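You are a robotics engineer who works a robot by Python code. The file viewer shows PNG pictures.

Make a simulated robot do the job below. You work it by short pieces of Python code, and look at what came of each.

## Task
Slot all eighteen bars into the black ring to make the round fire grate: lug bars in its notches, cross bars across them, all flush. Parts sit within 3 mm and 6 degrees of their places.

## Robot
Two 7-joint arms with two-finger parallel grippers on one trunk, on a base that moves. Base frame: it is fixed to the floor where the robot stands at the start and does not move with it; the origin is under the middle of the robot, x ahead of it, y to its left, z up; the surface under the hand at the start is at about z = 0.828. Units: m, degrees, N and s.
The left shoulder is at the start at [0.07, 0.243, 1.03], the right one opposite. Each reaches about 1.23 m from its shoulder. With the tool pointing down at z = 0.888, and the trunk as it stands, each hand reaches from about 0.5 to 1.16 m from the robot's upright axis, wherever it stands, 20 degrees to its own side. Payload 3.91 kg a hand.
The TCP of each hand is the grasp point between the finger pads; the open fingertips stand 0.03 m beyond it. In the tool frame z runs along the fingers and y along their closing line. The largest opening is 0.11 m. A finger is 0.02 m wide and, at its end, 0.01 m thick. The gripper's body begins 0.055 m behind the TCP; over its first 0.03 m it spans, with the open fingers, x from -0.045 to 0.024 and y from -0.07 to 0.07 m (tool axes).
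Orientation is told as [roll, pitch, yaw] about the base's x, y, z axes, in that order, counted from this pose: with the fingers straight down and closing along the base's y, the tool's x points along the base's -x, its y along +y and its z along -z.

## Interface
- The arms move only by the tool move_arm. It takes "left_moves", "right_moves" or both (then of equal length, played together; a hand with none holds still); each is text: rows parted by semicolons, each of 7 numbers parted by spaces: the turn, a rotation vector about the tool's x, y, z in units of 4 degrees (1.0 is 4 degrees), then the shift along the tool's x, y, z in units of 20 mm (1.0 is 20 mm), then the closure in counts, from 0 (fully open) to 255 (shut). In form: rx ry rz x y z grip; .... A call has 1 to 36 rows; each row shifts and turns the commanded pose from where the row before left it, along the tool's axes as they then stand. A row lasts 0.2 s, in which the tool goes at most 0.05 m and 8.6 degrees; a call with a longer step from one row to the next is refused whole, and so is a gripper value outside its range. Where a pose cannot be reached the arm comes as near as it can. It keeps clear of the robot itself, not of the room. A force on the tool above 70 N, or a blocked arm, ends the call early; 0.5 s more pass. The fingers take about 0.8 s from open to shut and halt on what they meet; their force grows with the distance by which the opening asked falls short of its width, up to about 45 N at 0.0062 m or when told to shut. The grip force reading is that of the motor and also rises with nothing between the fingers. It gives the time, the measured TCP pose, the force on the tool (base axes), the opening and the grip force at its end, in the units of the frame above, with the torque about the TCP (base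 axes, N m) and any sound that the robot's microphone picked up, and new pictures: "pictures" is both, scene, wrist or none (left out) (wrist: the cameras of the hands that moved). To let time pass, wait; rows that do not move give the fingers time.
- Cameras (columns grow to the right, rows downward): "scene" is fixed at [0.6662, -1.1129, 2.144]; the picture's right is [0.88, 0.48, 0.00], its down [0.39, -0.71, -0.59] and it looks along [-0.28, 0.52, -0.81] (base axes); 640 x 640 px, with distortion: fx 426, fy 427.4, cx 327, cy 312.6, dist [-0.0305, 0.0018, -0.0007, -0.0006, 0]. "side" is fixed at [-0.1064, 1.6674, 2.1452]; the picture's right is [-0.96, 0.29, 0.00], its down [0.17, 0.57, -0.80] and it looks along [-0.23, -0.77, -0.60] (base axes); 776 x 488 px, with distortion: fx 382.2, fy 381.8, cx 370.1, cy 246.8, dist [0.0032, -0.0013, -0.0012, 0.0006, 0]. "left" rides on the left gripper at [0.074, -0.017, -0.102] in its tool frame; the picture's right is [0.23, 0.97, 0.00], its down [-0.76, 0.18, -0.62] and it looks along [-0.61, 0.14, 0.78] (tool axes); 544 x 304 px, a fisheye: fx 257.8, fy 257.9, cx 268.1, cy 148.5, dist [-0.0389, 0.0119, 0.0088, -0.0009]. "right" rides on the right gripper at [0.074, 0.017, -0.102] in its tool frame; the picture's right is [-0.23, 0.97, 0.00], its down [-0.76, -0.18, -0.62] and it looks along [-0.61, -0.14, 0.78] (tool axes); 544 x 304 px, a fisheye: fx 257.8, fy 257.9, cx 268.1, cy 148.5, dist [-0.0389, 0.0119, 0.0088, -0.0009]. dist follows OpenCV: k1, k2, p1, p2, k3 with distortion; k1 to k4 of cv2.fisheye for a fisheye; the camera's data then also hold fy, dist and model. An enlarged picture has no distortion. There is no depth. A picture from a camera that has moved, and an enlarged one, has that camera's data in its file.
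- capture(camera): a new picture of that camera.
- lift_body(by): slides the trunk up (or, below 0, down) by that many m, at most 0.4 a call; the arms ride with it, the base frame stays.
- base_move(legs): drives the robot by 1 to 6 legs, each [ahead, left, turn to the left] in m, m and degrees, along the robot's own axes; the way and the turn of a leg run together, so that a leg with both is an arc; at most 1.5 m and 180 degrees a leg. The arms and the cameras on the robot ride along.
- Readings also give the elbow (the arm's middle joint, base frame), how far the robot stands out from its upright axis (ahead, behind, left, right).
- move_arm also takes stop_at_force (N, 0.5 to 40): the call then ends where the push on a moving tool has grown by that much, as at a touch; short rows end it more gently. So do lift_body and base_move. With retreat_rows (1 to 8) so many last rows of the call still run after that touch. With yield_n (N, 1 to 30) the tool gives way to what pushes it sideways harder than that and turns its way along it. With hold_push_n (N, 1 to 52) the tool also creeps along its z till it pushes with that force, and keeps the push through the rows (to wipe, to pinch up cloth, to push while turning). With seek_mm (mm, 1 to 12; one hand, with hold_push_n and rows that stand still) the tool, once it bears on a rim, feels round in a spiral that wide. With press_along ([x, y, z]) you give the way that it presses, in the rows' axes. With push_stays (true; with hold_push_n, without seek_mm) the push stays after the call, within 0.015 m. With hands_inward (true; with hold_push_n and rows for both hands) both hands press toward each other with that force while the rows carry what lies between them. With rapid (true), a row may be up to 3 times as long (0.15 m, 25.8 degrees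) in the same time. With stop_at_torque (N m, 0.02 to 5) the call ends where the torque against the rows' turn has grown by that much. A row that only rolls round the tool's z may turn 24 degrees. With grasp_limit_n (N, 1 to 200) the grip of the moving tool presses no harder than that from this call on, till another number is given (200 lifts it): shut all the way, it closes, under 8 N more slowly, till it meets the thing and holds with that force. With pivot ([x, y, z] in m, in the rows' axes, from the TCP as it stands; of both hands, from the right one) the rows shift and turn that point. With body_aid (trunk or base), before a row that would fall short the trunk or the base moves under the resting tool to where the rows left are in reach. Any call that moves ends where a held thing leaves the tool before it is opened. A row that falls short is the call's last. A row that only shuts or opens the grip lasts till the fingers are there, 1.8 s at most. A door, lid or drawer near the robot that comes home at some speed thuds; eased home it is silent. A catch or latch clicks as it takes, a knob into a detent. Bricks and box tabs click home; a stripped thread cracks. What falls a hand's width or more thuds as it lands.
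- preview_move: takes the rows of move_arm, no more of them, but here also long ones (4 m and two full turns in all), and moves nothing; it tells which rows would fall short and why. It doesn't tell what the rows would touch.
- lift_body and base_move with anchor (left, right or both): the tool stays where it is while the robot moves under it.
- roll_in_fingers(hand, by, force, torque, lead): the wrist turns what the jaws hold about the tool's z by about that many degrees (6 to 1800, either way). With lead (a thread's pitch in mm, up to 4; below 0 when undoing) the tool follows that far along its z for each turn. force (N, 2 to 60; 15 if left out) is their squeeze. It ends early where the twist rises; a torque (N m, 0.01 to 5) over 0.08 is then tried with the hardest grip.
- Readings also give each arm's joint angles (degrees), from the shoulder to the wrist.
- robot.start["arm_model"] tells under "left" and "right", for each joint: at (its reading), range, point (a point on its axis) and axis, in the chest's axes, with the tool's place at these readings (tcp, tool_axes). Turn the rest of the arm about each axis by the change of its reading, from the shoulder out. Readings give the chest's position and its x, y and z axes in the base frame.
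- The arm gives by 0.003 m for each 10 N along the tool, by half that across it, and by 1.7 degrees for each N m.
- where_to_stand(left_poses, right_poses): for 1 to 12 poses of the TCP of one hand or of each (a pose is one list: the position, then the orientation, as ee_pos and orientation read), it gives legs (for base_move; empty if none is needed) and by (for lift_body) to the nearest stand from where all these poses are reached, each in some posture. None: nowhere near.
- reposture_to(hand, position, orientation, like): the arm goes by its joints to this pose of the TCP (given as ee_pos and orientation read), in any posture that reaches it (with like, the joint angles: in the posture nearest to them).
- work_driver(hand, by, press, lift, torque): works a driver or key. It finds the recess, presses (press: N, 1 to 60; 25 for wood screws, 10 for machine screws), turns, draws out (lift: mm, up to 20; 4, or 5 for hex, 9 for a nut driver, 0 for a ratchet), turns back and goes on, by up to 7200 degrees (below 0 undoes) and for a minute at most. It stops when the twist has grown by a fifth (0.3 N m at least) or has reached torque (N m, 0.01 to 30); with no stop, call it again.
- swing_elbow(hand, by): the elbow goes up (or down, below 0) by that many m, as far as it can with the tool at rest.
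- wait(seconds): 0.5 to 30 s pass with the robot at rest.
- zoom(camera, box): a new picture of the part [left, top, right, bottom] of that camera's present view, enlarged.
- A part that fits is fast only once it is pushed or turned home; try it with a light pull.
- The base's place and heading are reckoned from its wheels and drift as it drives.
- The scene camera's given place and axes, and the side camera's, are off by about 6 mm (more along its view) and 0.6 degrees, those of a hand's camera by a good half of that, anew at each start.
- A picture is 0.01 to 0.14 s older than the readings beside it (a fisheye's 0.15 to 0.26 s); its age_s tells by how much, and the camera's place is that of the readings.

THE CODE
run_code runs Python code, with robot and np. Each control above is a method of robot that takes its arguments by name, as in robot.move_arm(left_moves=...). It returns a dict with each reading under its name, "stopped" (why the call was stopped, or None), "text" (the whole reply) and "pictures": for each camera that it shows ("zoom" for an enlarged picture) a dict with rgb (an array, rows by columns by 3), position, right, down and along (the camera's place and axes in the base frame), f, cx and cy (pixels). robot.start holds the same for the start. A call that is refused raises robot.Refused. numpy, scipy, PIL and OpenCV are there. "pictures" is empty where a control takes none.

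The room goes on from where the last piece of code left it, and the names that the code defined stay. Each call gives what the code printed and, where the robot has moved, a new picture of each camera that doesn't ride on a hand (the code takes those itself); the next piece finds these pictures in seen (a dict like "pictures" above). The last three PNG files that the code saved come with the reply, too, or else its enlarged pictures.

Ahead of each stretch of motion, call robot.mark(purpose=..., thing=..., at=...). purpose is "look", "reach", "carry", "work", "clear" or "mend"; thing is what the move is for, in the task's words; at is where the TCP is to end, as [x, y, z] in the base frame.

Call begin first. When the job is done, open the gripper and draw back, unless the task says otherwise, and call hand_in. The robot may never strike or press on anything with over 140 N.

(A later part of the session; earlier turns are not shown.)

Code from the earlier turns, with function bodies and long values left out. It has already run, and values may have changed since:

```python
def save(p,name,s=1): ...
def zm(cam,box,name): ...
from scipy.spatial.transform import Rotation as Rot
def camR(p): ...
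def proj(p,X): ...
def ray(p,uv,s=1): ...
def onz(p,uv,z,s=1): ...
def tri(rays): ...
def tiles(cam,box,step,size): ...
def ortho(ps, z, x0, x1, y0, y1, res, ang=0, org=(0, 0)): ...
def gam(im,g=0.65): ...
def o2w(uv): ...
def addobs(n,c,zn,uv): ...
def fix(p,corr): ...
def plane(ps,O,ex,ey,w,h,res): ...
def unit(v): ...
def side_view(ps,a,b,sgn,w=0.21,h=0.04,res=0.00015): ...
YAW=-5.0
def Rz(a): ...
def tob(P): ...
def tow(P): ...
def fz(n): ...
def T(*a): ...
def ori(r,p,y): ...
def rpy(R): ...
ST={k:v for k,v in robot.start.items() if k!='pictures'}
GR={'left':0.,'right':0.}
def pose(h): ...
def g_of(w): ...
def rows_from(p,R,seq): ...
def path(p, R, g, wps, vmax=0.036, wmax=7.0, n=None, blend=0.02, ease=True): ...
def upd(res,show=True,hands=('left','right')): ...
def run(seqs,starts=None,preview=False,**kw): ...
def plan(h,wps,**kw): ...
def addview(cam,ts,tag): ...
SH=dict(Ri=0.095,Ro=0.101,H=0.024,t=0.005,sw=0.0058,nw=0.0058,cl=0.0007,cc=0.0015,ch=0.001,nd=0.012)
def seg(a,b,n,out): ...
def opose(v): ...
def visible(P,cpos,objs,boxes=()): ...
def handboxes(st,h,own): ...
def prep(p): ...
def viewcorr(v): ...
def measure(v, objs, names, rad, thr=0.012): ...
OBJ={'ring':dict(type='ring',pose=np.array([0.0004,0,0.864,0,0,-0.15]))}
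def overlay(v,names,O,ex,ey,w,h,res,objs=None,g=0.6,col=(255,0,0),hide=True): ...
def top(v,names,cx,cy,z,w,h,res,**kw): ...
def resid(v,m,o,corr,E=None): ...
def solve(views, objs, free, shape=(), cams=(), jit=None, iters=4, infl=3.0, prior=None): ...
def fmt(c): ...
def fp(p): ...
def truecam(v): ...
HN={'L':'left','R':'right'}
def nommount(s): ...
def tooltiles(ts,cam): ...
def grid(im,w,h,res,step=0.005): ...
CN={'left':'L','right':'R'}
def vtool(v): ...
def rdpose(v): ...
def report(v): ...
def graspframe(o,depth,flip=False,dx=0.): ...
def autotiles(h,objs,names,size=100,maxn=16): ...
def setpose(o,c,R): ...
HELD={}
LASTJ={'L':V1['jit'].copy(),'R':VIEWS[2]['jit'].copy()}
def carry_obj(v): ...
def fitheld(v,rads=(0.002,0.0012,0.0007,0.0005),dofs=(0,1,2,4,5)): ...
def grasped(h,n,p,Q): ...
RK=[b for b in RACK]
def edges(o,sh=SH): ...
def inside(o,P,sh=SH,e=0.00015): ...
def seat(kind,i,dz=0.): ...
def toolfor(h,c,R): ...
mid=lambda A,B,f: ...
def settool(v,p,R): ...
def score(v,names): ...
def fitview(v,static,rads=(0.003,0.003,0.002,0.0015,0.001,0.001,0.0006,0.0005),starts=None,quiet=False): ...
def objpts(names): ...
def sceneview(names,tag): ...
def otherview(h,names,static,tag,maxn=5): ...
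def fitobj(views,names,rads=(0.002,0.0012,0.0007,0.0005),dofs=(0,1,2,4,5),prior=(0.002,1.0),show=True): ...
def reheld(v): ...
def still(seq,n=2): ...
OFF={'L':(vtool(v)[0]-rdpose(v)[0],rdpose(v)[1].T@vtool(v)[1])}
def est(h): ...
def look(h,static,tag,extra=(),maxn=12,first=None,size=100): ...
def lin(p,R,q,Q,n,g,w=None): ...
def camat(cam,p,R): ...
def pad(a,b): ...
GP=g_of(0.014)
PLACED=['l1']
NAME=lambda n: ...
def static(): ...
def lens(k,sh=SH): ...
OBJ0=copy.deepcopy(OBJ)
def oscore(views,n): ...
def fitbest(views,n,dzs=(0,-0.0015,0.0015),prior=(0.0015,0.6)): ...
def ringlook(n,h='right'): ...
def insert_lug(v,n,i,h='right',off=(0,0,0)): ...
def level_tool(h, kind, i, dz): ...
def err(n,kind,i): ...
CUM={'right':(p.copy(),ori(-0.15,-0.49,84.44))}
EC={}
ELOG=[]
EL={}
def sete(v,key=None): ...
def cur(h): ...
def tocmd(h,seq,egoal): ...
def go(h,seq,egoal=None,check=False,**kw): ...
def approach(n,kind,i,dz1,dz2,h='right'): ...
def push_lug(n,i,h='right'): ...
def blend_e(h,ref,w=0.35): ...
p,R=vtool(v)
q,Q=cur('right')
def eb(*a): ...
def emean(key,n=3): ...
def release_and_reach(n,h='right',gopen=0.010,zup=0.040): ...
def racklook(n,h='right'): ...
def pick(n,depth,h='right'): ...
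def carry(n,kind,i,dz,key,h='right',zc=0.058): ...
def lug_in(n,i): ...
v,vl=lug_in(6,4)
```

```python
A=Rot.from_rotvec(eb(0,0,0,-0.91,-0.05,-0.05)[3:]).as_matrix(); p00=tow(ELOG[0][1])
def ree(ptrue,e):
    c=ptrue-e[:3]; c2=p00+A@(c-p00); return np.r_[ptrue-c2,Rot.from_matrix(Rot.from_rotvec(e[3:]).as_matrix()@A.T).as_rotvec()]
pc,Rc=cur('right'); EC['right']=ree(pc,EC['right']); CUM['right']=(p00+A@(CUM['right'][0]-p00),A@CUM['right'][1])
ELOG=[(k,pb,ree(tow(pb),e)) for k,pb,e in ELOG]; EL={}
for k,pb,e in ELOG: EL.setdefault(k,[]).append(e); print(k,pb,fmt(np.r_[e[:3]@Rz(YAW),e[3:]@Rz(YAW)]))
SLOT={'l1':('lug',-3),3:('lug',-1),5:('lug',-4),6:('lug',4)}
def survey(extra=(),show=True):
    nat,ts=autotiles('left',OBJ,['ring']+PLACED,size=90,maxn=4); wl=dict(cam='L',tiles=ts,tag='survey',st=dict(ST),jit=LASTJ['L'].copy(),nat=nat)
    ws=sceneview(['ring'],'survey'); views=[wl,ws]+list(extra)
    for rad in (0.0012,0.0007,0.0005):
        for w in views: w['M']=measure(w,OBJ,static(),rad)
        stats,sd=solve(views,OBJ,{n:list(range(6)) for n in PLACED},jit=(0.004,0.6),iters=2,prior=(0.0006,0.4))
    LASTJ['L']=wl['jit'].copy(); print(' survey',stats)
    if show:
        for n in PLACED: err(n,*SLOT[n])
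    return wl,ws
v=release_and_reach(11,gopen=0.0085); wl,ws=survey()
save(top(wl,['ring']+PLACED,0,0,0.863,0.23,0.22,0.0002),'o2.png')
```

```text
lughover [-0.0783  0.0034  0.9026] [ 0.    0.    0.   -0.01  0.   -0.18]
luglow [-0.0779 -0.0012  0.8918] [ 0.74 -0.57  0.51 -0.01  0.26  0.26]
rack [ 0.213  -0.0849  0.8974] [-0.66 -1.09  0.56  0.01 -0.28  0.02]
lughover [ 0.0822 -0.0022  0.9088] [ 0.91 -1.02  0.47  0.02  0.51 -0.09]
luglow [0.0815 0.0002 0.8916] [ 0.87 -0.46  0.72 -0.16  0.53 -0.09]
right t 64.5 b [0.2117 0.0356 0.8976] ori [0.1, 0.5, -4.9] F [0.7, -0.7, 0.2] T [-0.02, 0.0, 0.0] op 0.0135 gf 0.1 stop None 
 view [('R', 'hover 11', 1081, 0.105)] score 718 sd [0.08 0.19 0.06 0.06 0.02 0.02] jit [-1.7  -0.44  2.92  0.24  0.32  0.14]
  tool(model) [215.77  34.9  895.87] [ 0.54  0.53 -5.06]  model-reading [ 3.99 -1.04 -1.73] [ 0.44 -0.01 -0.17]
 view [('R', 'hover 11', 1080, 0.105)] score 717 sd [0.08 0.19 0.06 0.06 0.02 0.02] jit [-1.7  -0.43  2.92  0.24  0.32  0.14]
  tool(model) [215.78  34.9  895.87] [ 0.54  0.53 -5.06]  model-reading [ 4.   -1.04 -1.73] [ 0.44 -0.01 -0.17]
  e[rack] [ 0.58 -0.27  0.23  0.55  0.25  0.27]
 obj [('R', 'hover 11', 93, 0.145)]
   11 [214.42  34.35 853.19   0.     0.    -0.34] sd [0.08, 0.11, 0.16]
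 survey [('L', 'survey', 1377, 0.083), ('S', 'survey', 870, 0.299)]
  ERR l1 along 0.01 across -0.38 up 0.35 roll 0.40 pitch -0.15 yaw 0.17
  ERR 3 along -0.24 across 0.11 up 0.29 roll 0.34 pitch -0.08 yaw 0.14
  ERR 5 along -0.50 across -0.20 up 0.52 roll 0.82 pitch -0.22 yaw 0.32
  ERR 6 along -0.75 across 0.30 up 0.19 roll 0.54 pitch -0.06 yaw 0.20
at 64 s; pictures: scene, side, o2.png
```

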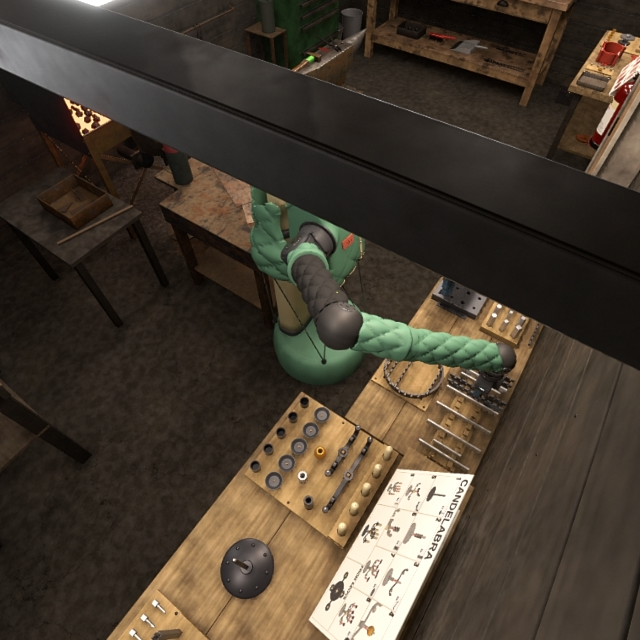

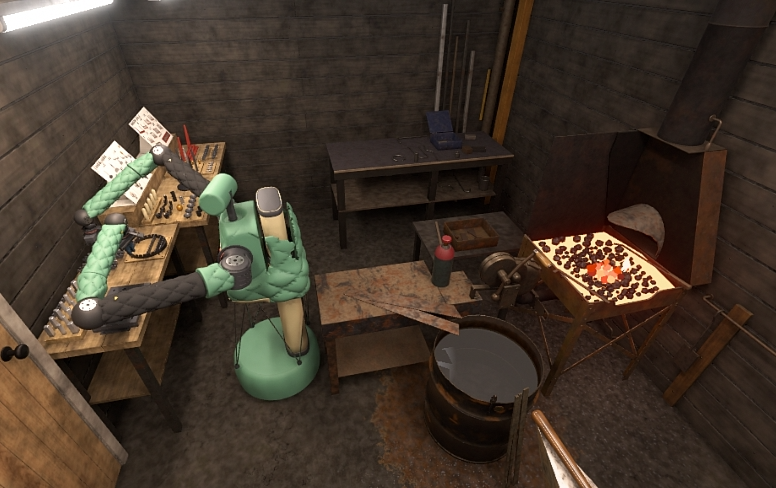

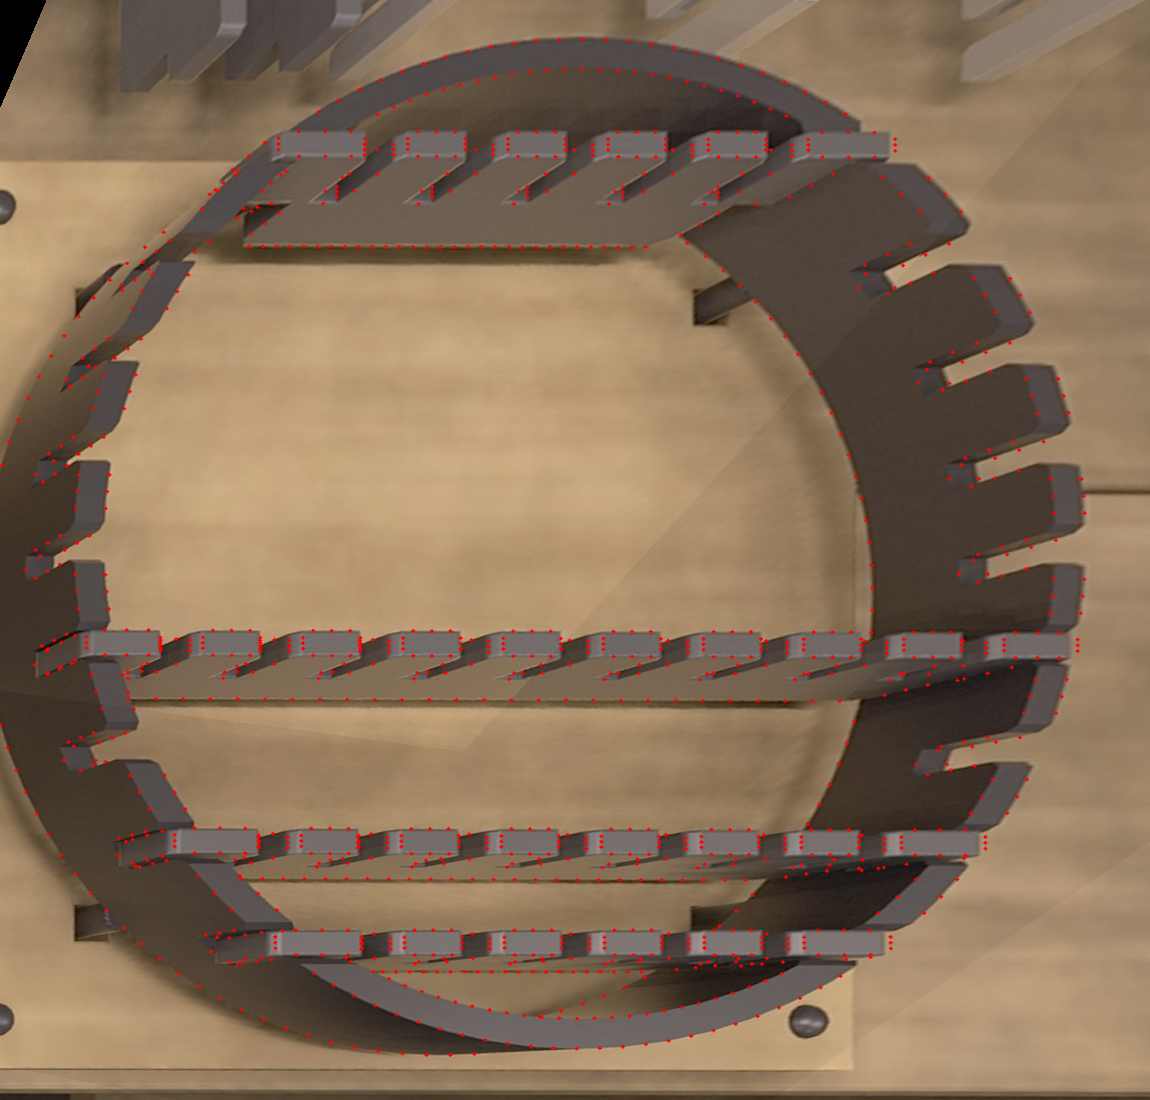

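```python
_edges1=edges
def edges(o,sh=SH):
    E=_edges1(o,sh)
    if o['type']=='lug':
        Lo=lens(o['k'],sh)[0]; k=(np.abs(np.abs(E[:,0])-Lo)<1e-9)&(E[:,2]==0); F=E[k].copy(); F[:,2]=-sh['ch']; E[k,0]-=np.sign(E[k,0])*sh['ch']; E=np.vstack([E,F])
    return E
def survey(extra=(),show=True,rack=True):
    inrack=[b for b in RK if b not in PLACED and b in static()]
    nat,ts=autotiles('left',OBJ,['ring']+PLACED,size=90,maxn=4); wl=dict(cam='L',tiles=ts,tag='survey',st=dict(ST),jit=LASTJ['L'].copy(),nat=nat)
    ws=sceneview(['ring']+(inrack if rack else []),'survey'); views=[wl,ws]+list(extra)
    free={n:list(range(6)) for n in PLACED}; free['ring']=[0,1,5]
    if rack: free.update({n:[0,1,3,5] for n in inrack})
    for rad in (0.0015,0.001,0.0007,0.0005):
        for w in views: w['M']=measure(w,OBJ,static(),rad)
        stats,sd=solve(views,OBJ,free,jit=(0.004,0.6),iters=2,prior=(0.0008,0.4))
    for w in views:
        if w['cam'] in 'LR': LASTJ[w['cam']]=w['jit'].copy()
    print(' survey',stats,'ring',fp(OBJ['ring']['pose']))
    if show:
        for n in PLACED: err(n,*SLOT[n])
    return wl,ws
wl,ws=survey([v]); report(v); report(wl)
for n in RK:
    if n not in PLACED: print(n,fp(OBJ[n]['pose']-OBJ0[n]['pose']))
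save(top(wl,['ring']+PLACED,0,0,0.863,0.23,0.22,0.0002),'o2.png'); save(top(ws,static(),0.1,0,0.86,0.5,0.44,0.00035),'o1.png')
```

```text
survey [('L', 'survey', 1370, 0.059), ('S', 'survey', 1755, 0.145), ('R', 'hover 11', 1097, 0.07)] ring [  2.08  -0.35 863.08  -0.08  -0.01  -0.32]
  ERR l1 along -0.24 across -0.41 up 0.05 roll 0.29 pitch -0.01 yaw -0.01
  ERR 3 along -0.49 across 0.12 up 0.04 roll 0.28 pitch 0.01 yaw -0.01
  ERR 5 along -0.84 across -0.31 up 0.11 roll 1.29 pitch -0.05 yaw 0.13
  ERR 6 along -0.99 across 0.58 up 0.10 roll 0.48 pitch 0.03 yaw 0.02
  tool(model) [215.71  34.57 895.94] [ 0.61  0.51 -5.08]  model-reading [ 3.9  -1.36 -1.66] [ 0.51 -0.04 -0.19]
  tool(model) [ -27.92  255.52 1011.16] [-10.87 -11.4  -29.76]  model-reading [ 4.46 -1.72 -3.24] [-0.05  0.25  0.01]
1 [-0.23  0.08  0.   -0.37  0.    0.04]
2 [-0.16 -0.07  0.    0.41  0.    0.06]
4 [-0.07 -0.02  0.   -0.14  0.    0.03]
7 [ 0.11 -0.07  0.   -0.    0.    0.07]
10 [ 0.03  0.14  0.   -0.32  0.    0.02]
11 [-0.06  0.05  0.   -0.23  0.   -0.03]
12 [-0.   -0.11  0.    0.47  0.    0.05]
13 [-0.15 -0.28  0.    0.37  0.   -0.02]
14 [-0.34 -0.32  0.   -0.01  0.    0.07]
15 [-0.05 -0.28  0.    0.62  0.   -0.03]
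16 [ 0.11 -0.23  0.    0.57  0.    0.03]
17 [ 0.22 -0.09  0.    0.24  0.   -0.1 ]
18 [ 0.32  0.25  0.    0.15  0.   -0.12]
at 64 s; pictures: o2.png, o1.png
```

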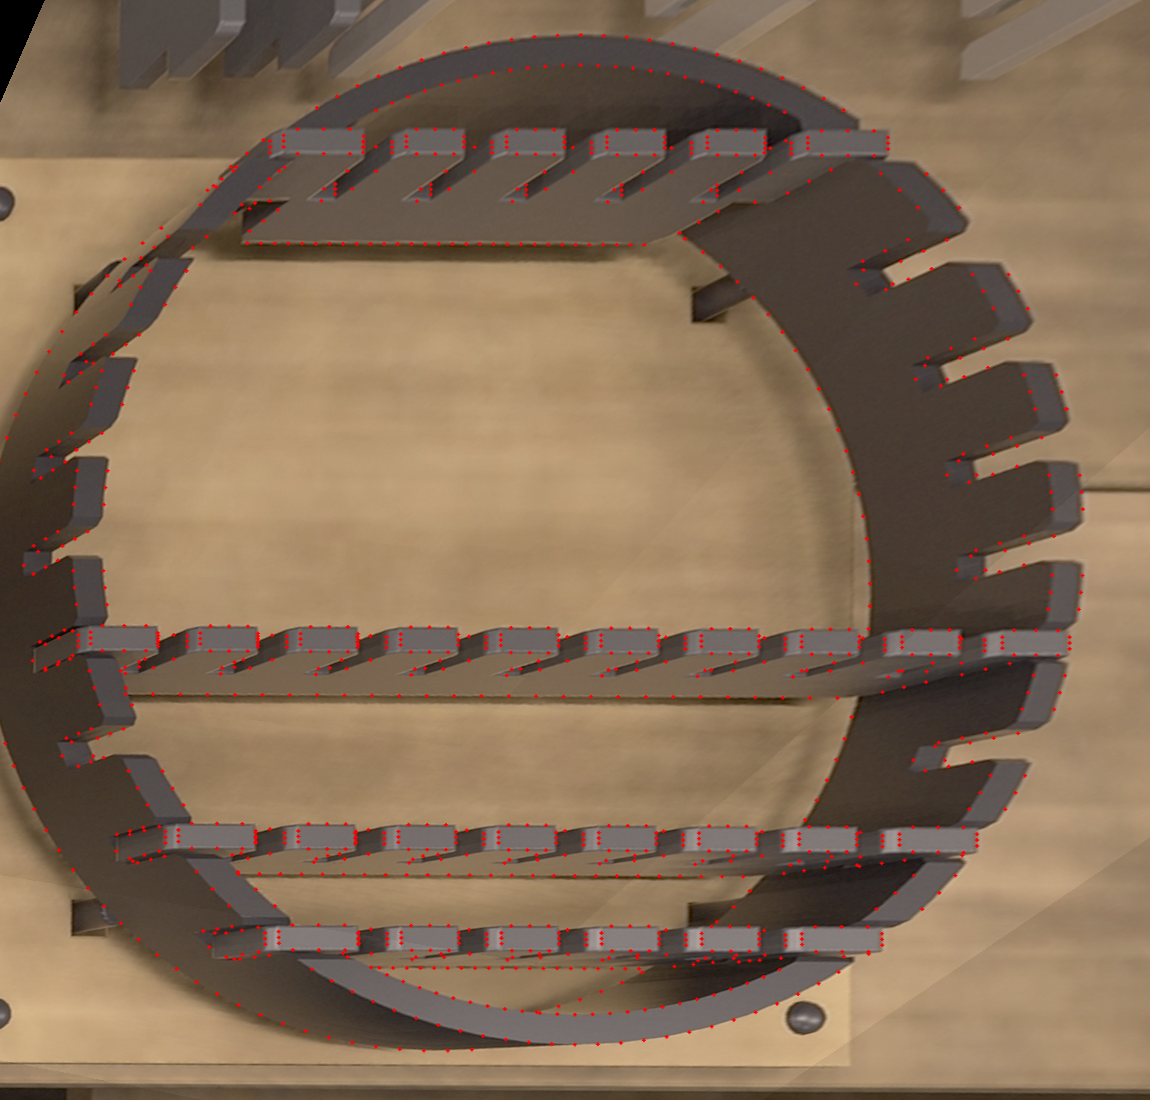

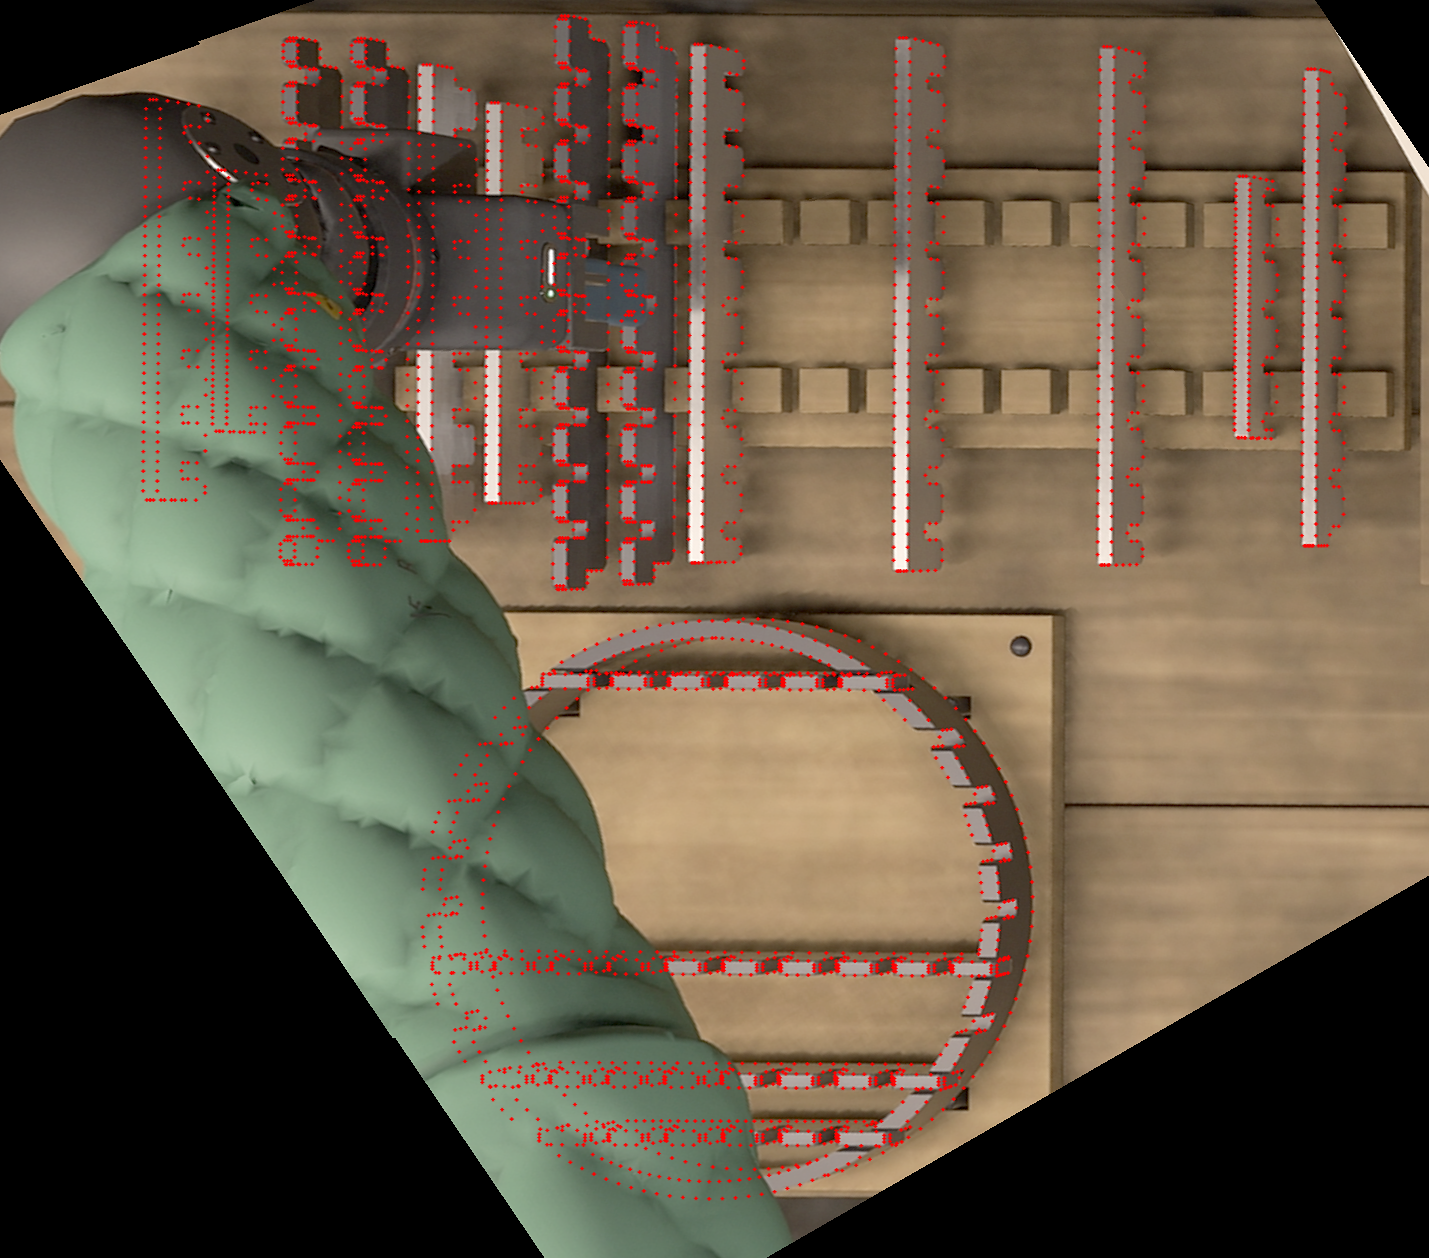

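```python
def still(seq,n=3): return seq+[seq[-1]]*n
def otherview(h,names,static_,tag,maxn=5):
    cam=CN[h]; nat,ts=autotiles(h,OBJ,names,size=90,maxn=maxn); w=dict(cam=cam,tiles=ts,tag=tag,st=dict(ST),jit=LASTJ[cam].copy(),nat=nat)
    for rad in (0.002,0.0015,0.001,0.0006,0.0005):
        w['M']=measure(w,OBJ,static_,rad); stats,sd=solve([w],OBJ,{},jit=(0.004,0.6),iters=2)
    LASTJ[cam]=w['jit'].copy(); print(' observer',stats,fmt(w['jit'])); return w
def ringlook(n,h='right'):
    near=['ring']+PLACED; cam=CN[h]; nat=robot.capture(camera=h)['pictures'][h]
    v=dict(cam=cam,tiles=[nat],tag='ring %s'%n,st=dict(ST),nat=nat); settool(v,*est(h)); carry_obj(v)
    v['tiles']=(autotiles(h,OBJ,[n],maxn=2)[1] if h in HELD else [])+autotiles(h,OBJ,near,maxn=7)[1]
    fitview(v,near,quiet=True); OFF[cam]=(vtool(v)[0]-rdpose(v)[0],rdpose(v)[1].T@vtool(v)[1])
    vl=otherview('left',[n,'ring'],near,'obs',maxn=4)
    if h in HELD: fitbest([v,vl],n); reheld(v)
    return v,vl
SLOT.update({11:('lug',1),12:('lug',0),15:('lug',-2),16:('lug',2),'l2':('lug',3)})
pick(11,0.014); carry(11,'lug',1,0.030,'lughover'); v,vl=lug_in(11,1)
```

```text
right t 66.3 b [0.2105 0.0344 0.8699] ori [-0.5, -0.1, -5.4] F [-0.1, 3.6, 1.0] T [0.13, 0.02, 0.06] op 0.0046 gf 44.6 stop None 
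right t 70.2 b [0.0193 0.0003 0.91  ] ori [-0.3, 0.0, 84.9] F [-0.6, -0.4, -3.2] T [0.02, 0.04, -0.03] op 0.0046 gf 45.2 stop None 
 view [('R', 'ring 11', 896, 0.093)] score 574 sd [0.2  0.22 0.08 0.07 0.06 0.03] jit [-0.92 -1.6   0.38  0.12  0.11 -0.13]
  tool(model) [ 21.64  -0.64 907.42] [-0.1   0.14 84.95]  model-reading [ 2.21 -1.13 -2.58] [-0.12  0.21  0.05]
 observer [('L', 'obs', 1109, 0.054)] [ 2.71  0.07  2.17  0.05 -0.07 -0.14]
 obj [('R', 'ring 11', 75, 0.04), ('L', 'obs', 143, 0.067)]
   11 [ 21.7    0.08 893.24  -0.36   0.3   89.79] sd [0.07, 0.08, 0.12, 0.3, 0.15, 0.06]
   score [61, 119]
   in tool [-0.75 -0.03 14.18] [-0.26  0.16 -0.15]
  ERR 11 along 0.49 across 0.38 up 30.16 roll -0.35 pitch 0.22 yaw 0.11
  e[lughover] [ 0.02 -0.75  1.58 -0.06  0.17  0.13]
right t 72.2 b [ 0.0188 -0.0011  0.8935] ori [0.1, -0.5, 84.9] F [0.1, 0.0, -2.2] T [0.02, 0.01, -0.04] op 0.0046 gf 44.8 stop None 
 view [('R', 'ring 11', 854, 0.085)] score 569 sd [0.17 0.21 0.07 0.08 0.05 0.03] jit [ 0.62 -1.66 -0.65  0.01  0.05 -0.12]
  tool(model) [ 22.27  -1.13 890.4 ] [ 0.26 -0.35 84.92]  model-reading [ 3.49 -0.36 -3.1 ] [-0.13  0.17  0.02]
 observer [('L', 'obs', 1103, 0.056)] [ 2.87 -0.13  2.01  0.03 -0.09 -0.15]
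 obj [('R', 'ring 11', 74, 0.025), ('L', 'obs', 135, 0.07)]
   11 [ 22.26  -0.32 876.18   0.08  -0.15  89.8 ] sd [0.07, 0.09, 0.14, 0.31, 0.18, 0.07]
   score [63, 110]
   in tool [-0.72 -0.05 14.23] [-0.18  0.2  -0.12]
  ERR 11 along 0.13 across -0.18 up 13.10 roll 0.09 pitch -0.24 yaw 0.12
  e[luglow] [ 0.26 -0.63  0.7   0.23  0.19  0.17]
right t 74.2 b [ 0.0194 -0.0003  0.8786] ori [-0.3, -0.2, 84.9] F [-0.5, 1.4, 4.8] T [-0.37, 0.01, -0.05] op 0.0046 gf 45.0 stop None 
  mean force [0.34, 0.68, 4.43]
 view [('R', 'ring 11', 768, 0.082)] score 519 sd [0.17 0.2  0.06 0.08 0.05 0.03] jit [-1.97 -1.85  0.55  0.03  0.07 -0.07]
  tool(model) [ 22.1   -1.29 877.31] [-0.01 -0.09 84.91]  model-reading [ 2.61 -1.21 -1.29] [-0.08  0.3   0.01]
 observer [('L', 'obs', 1077, 0.058)] [ 2.93 -0.14  2.11  0.02 -0.1  -0.16]
 obj [('R', 'ring 11', 76, 0.038), ('L', 'obs', 126, 0.078)]
   11 [ 22.18  -0.58 863.11  -0.08   0.03  89.75] sd [0.07, 0.09, 0.16, 0.32, 0.21, 0.08]
   score [65, 105]
   in tool [-0.68 -0.07 14.21] [-0.06  0.13 -0.16]
  ERR 11 along -0.12 across -0.10 up 0.03 roll -0.07 pitch -0.05 yaw 0.07
at 74 s; pictures: scene, side, o2.png
```

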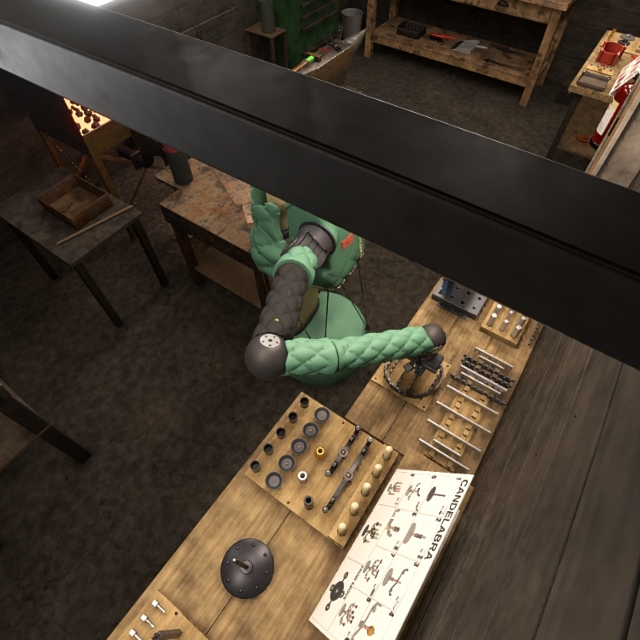

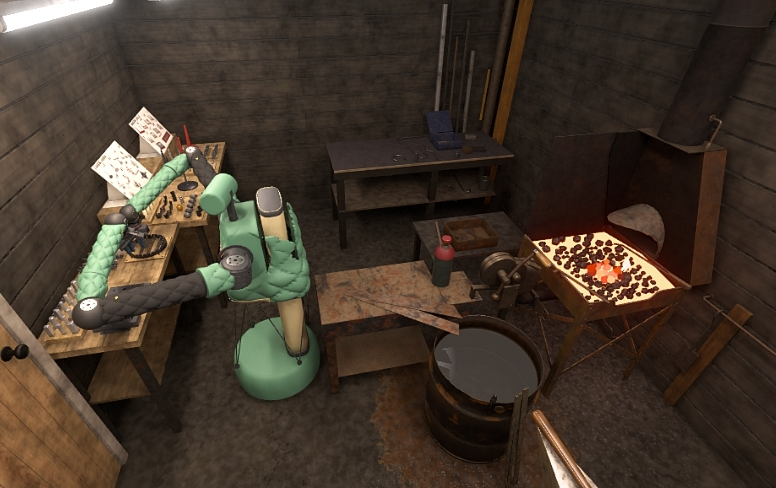

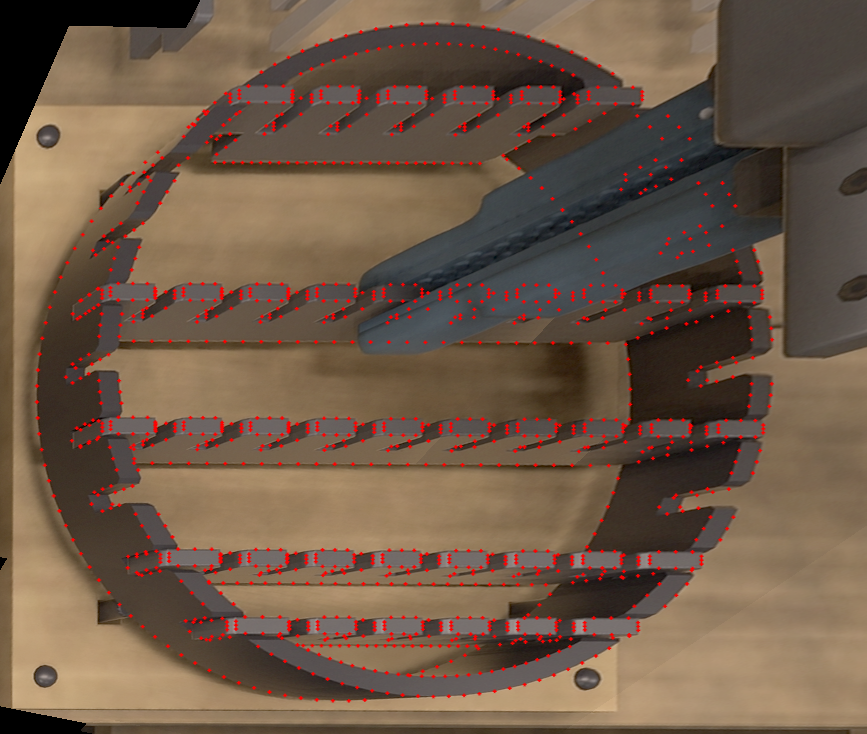

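```python
v=release_and_reach(12,gopen=0.0095); wl,ws=survey([v]); sete(v)
pick(12,0.014); carry(12,'lug',0,0.030,'lughover'); v,vl=lug_in(12,0)
```

```text
right t 79.2 b [0.2143 0.0592 0.899 ] ori [0.4, 0.1, -5.2] F [-0.3, 0.1, -0.1] T [0.02, 0.0, -0.01] op 0.0133 gf 0.0 stop None 
 view [('R', 'hover 12', 1269, 0.122)] score 830 sd [0.08 0.14 0.06 0.05 0.02 0.01] jit [-2.24  1.41  1.38  0.07  0.09 -0.01]
  tool(model) [215.7   58.17 897.28] [ 0.65 -0.02 -5.19]  model-reading [ 1.35 -1.15 -1.72] [ 0.24 -0.14  0.01]
 view [('R', 'hover 12', 1561, 0.128)] score 1008 sd [0.08 0.11 0.05 0.04 0.02 0.01] jit [-2.07  1.28  1.43  0.04  0.06 -0.  ]
  tool(model) [215.72  58.28 897.2 ] [ 0.62 -0.05 -5.21]  model-reading [ 1.38 -1.05 -1.8 ] [ 0.2  -0.17 -0.01]
  e[rack] [ 0.99 -0.02  1.52  0.43 -0.07  0.2 ]
 obj [('R', 'hover 12', 98, 0.109)]
   12 [214.68  57.87 853.07   0.47   0.    -0.37] sd [0.08, 0.1, 0.15]
 survey [('L', 'survey', 1565, 0.062), ('S', 'survey', 2105, 0.143), ('R', 'hover 12', 1568, 0.078)] ring [  2.08  -0.33 863.08  -0.08  -0.01  -0.31]
  ERR l1 along -0.28 across -0.43 up 0.02 roll 0.25 pitch -0.00 yaw 0.01
  ERR 3 along -0.51 across 0.09 up 0.02 roll 0.29 pitch 0.01 yaw -0.01
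  ERR 5 along -0.88 across -0.35 up 0.07 roll 1.13 pitch -0.05 yaw 0.14
  ERR 6 along -1.10 across 0.51 up 0.02 roll 0.22 pitch 0.07 yaw -0.01
  ERR 11 along -0.37 across -0.30 up -0.01 roll 0.12 pitch 0.04 yaw -0.02
  e[None] [ 1.06  0.15  1.39  0.36 -0.06  0.21]
right t 80.9 b [0.2106 0.0598 0.8683] ori [-0.2, 0.2, -5.2] F [0.7, -0.4, 0.0] T [0.02, -0.06, 0.0] op 0.0048 gf 45.1 stop None 
right t 84.8 b [-0.     -0.0011  0.9097] ori [-0.3, 0.0, 84.7] F [-0.2, -0.2, -1.7] T [0.0, 0.03, -0.01] op 0.0048 gf 45.4 stop None 
 view [('R', 'ring 12', 940, 0.065)] score 643 sd [0.16 0.19 0.06 0.06 0.04 0.03] jit [ 0.47 -1.85  0.37  0.09  0.05 -0.01]
  tool(model) [  2.36  -1.48 906.58] [-0.1  -0.02 84.73]  model-reading [ 2.32 -0.58 -3.12] [0.04 0.2  0.03]
 observer [('L', 'obs', 1174, 0.06)] [ 3.24 -0.07  2.09  0.03 -0.09 -0.18]
 obj [('R', 'ring 12', 78, 0.051), ('L', 'obs', 133, 0.085)]
   12 [  2.52  -1.18 893.77  -0.39  -0.08  89.38] sd [0.07, 0.09, 0.14, 0.29, 0.18, 0.07]
   score [64, 106]
   in tool [-0.29 -0.14 12.8 ] [-0.29 -0.06 -0.35]
  ERR 12 along -0.89 across -0.45 up 30.70 roll -0.38 pitch -0.16 yaw -0.30
  e[lughover] [ 0.6  -1.8   1.18  0.08  0.14 -0.01]
right t 86.8 b [-0.0006  0.0003  0.8912] ori [0.2, 0.1, 85.2] F [0.1, -0.3, 0.0] T [-0.02, -0.01, 0.01] op 0.0048 gf 45.0 stop None 
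 view [('R', 'ring 12', 850, 0.06)] score 599 sd [0.15 0.19 0.05 0.07 0.04 0.03] jit [-0.79 -1.42  1.86 -0.08  0.11 -0.05]
  tool(model) [  2.15  -0.28 889.92] [ 0.42  0.14 85.23]  model-reading [ 2.72 -0.86 -1.28] [-0.02  0.22  0.03]
 observer [('L', 'obs', 1194, 0.063)] [ 2.88 -0.39  2.52  0.04 -0.12 -0.19]
 obj [('R', 'ring 12', 76, 0.036), ('L', 'obs', 125, 0.069)]
   12 [  2.07   0.04 876.83   0.34   0.08  90.13] sd [0.07, 0.09, 0.15, 0.28, 0.2, 0.07]
   score [67, 108]
   in tool [-0.35 -0.01 13.08] [-0.09 -0.06 -0.1 ]
  ERR 12 along 0.35 across 0.02 up 13.76 roll 0.35 pitch -0.00 yaw 0.44
  e[luglow] [ 0.69 -1.28  1.33  0.06  0.29  0.18]
right t 88.8 b [-0.0002  0.0021  0.8783] ori [-0.1, 0.3, 85.0] F [-0.8, 0.3, 7.0] T [0.39, 0.03, -0.03] op 0.0048 gf 44.5 stop None 
  mean force [0.69, 0.08, 5.84]
 view [('R', 'ring 12', 857, 0.059)] score 601 sd [0.14 0.16 0.05 0.07 0.04 0.03] jit [-0.25 -1.88 -0.03 -0.02  0.12 -0.06]
  tool(model) [  2.11  -0.17 876.04] [ 0.    0.14 84.91]  model-reading [ 2.09 -2.46 -2.26] [ 0.17  0.09 -0.09]
 observer [('L', 'obs', 1100, 0.062)] [ 2.9  -0.36  2.38  0.02 -0.12 -0.19]
 obj [('R', 'ring 12', 85, 0.041), ('L', 'obs', 122, 0.06)]
   12 [  2.11   0.09 863.1   -0.07   0.07  89.75] sd [0.07, 0.08, 0.15, 0.28, 0.2, 0.07]
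   score [78, 104]
   in tool [-0.29 -0.   12.94] [-0.07 -0.07 -0.16]
  ERR 12 along 0.42 across -0.03 up 0.03 roll -0.06 pitch -0.01 yaw 0.06
at 89 s; pictures: scene, side, o2.png
```

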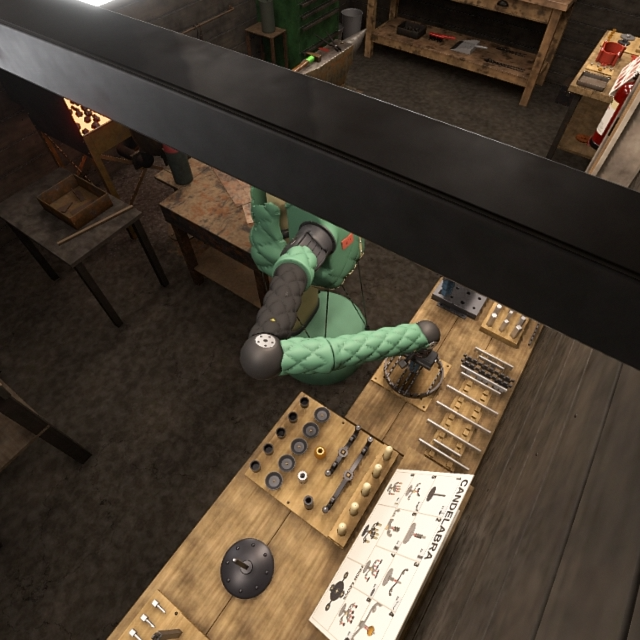

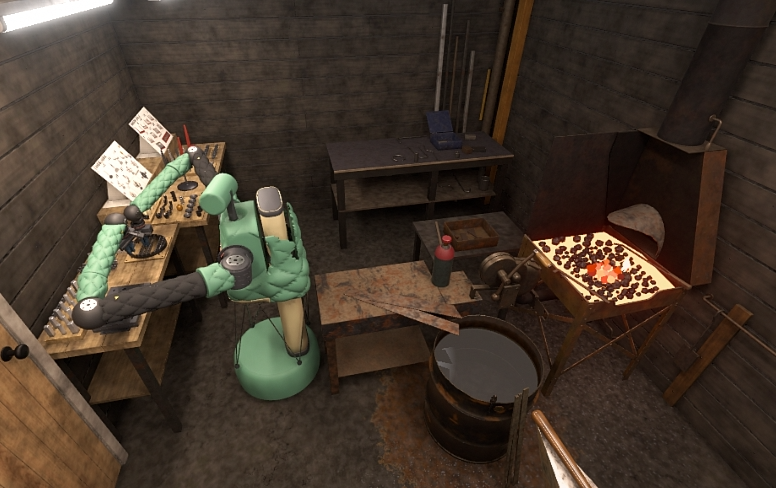

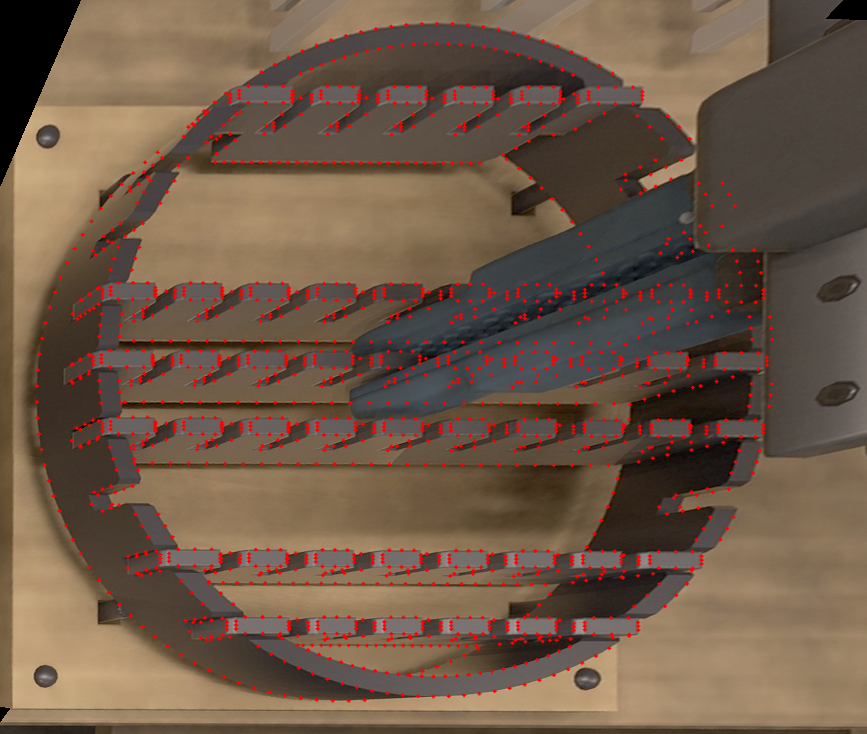

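```python
_seat=seat
AL={'lug':-0.0003}
def seat(kind,i,dz=0.):
    c,R=_seat(kind,i,dz)
    if kind=='lug': c=c+R@[AL['lug'],0,0]
    return c,R
def err(n,kind,i):
    c,R=_seat(kind,i); o,Ro=opose(OBJ[n]['pose']); d=R.T@(o-c)*1000; e=Rot.from_matrix(R.T@Ro).as_euler('xyz',degrees=True)
    if abs(e[2])>90: e=Rot.from_matrix(R.T@Ro@Rz(180)).as_euler('xyz',degrees=True)
    print('  ERR',n,'along %.2f across %.2f up %.2f roll %.2f pitch %.2f yaw %.2f'%(*d,*e)); return d,e
v=release_and_reach(15,gopen=0.0095); wl,ws=survey([v]); sete(v)
save(gam(v['nat']['rgb']),'r.png',2)
pick(15,0.014); carry(15,'lug',-2,0.030,'lughover'); v,vl=lug_in(15,-2)
```

```text
right t 93.8 b [0.2122 0.1322 0.8994] ori [-0.4, 0.2, -5.2] F [0.6, 0.4, -0.2] T [-0.03, 0.0, -0.02] op 0.0134 gf 0.1 stop None 
 view [('R', 'hover 15', 1043, 0.089)] score 769 sd [0.08 0.14 0.08 0.04 0.02 0.02] jit [-1.4   0.19  3.61  0.03  0.05  0.12]
  tool(model) [214.75 130.21 896.85] [-0.41  0.13 -5.21]  model-reading [ 2.38 -2.21 -2.55] [-0.02 -0.07 -0.01]
 view [('R', 'hover 15', 1302, 0.09)] score 955 sd [0.07 0.11 0.08 0.03 0.02 0.02] jit [-1.4   0.17  3.64  0.02  0.05  0.12]
  tool(model) [214.77 130.2  896.83] [-0.41  0.11 -5.21]  model-reading [ 2.4  -2.21 -2.57] [-0.02 -0.08 -0.01]
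  e[rack] [-0.02 -0.43  1.6   0.14  0.08  0.26]
 obj [('R', 'hover 15', 100, 0.087)]
   15 [215.09 130.02 853.    -0.22   0.    -0.4 ] sd [0.08, 0.1, 0.14]
 survey [('L', 'survey', 1777, 0.066), ('S', 'survey', 3058, 0.144), ('R', 'hover 15', 1303, 0.082)] ring [  2.05  -0.26 863.08  -0.08  -0.01  -0.34]
  ERR l1 along -0.29 across -0.44 up 0.01 roll 0.26 pitch -0.01 yaw 0.01
  ERR 3 along -0.52 across 0.38 up 0.01 roll 0.25 pitch -0.00 yaw -0.02
  ERR 5 along -0.95 across -0.38 up -0.00 roll 0.77 pitch -0.04 yaw 0.13
  ERR 6 along -1.13 across 0.50 up 0.01 roll -0.22 pitch 0.03 yaw -0.01
  ERR 11 along -0.40 across -0.37 up -0.02 roll 0.13 pitch 0.03 yaw -0.02
  ERR 12 along 0.30 across -0.36 up -0.02 roll 0.12 pitch 0.03 yaw -0.03
  e[None] [ 0.02 -0.39  1.68  0.14  0.09  0.25]
right t 95.4 b [0.2118 0.1318 0.8669] ori [-0.3, 0.0, -5.2] F [-0.7, 0.3, 0.1] T [0.02, -0.01, -0.02] op 0.0045 gf 44.9 stop None 
right t 99.3 b [-0.0403 -0.0001  0.9079] ori [-0.2, 0.2, 84.9] F [0.2, 0.0, -1.6] T [-0.04, 0.0, 0.03] op 0.0046 gf 45.2 stop None 
 view [('R', 'ring 15', 1171, 0.062)] score 866 sd [0.15 0.16 0.07 0.05 0.04 0.03] jit [-0.11 -0.35  1.7   0.01  0.13  0.01]
  tool(model) [-37.13  -1.01 905.75] [-0.01  0.29 85.03]  model-reading [ 3.12 -1.17 -2.15] [-0.07  0.2   0.12]
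 observer [('L', 'obs', 1427, 0.07)] [ 3.03  0.15  2.23  0.04 -0.08 -0.13]
 obj [('R', 'ring 15', 85, 0.041), ('L', 'obs', 121, 0.059)]
   15 [-37.06  -2.28 894.69   0.06   0.43  89.84] sd [0.06, 0.09, 0.17, 0.26, 0.2, 0.06]
   score [75, 102]
   in tool [ 1.21 -0.07 11.07] [ 0.07  0.13 -0.19]
  ERR 15 along -2.30 across -0.90 up 31.62 roll 0.07 pitch 0.34 yaw 0.18
  e[lughover] [ 1.33 -1.94  0.76 -0.2   0.27  0.38]
right t 101.3 b [-0.0399  0.0011  0.8907] ori [-0.4, 0.0, 85.0] F [-0.7, 0.3, -1.6] T [0.03, -0.01, 0.0] op 0.0046 gf 45.2 stop None 
 view [('R', 'ring 15', 1077, 0.057)] score 809 sd [0.13 0.15 0.07 0.06 0.04 0.03] jit [-1.08 -1.51  0.49 -0.02  0.18  0.04]
  tool(model) [-38.07   1.72 888.26] [-0.36 -0.07 85.02]  model-reading [ 1.83  0.43 -2.44] [0.07 0.03 0.02]
 observer [('L', 'obs', 1353, 0.072)] [ 3.11 -0.03  2.46  0.05 -0.12 -0.14]
 obj [('R', 'ring 15', 79, 0.042), ('L', 'obs', 120, 0.058)]
   15 [-37.86   0.53 877.1   -0.35   0.07  89.79] sd [0.07, 0.09, 0.16, 0.28, 0.21, 0.07]
   score [67, 106]
   in tool [ 1.2  -0.13 11.16] [ 0.01  0.13 -0.22]
  ERR 15 along 0.53 across -0.08 up 14.03 roll -0.34 pitch -0.01 yaw 0.13
  e[luglow] [ 1.14 -0.98  1.14 -0.14 -0.01  0.47]
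right t 103.3 b [-0.0404  0.0024  0.8764] ori [-0.1, -0.2, 84.7] F [-1.3, 1.7, 6.5] T [-0.17, 0.07, -0.08] op 0.0046 gf 45.0 stop None 
  mean force [-1.83, 1.52, 6.21]
 view [('R', 'ring 15', 1094, 0.06)] score 813 sd [0.12 0.14 0.07 0.06 0.04 0.03] jit [-0.3  -1.18  1.65  0.14  0.13 -0.08]
  tool(model) [-37.84   1.76 874.14] [ 0.09 -0.25 84.65]  model-reading [ 2.46 -0.85 -2.26] [ 0.07  0.19 -0.05]
 observer [('L', 'obs', 1184, 0.066)] [ 3.05 -0.1   2.39  0.03 -0.13 -0.13]
 obj [('R', 'ring 15', 90, 0.036), ('L', 'obs', 111, 0.07)]
   15 [-37.87   0.63 863.05  -0.04  -0.05  89.53] sd [0.07, 0.08, 0.17, 0.28, 0.21, 0.07]
   score [83, 93]
   in tool [ 1.18  0.01 11.08] [-0.13  0.21 -0.12]
  ERR 15 along 0.65 across -0.07 up -0.02 roll -0.03 pitch -0.13 yaw -0.13
at 103 s; pictures: scene, side, r.png, o2.png
```

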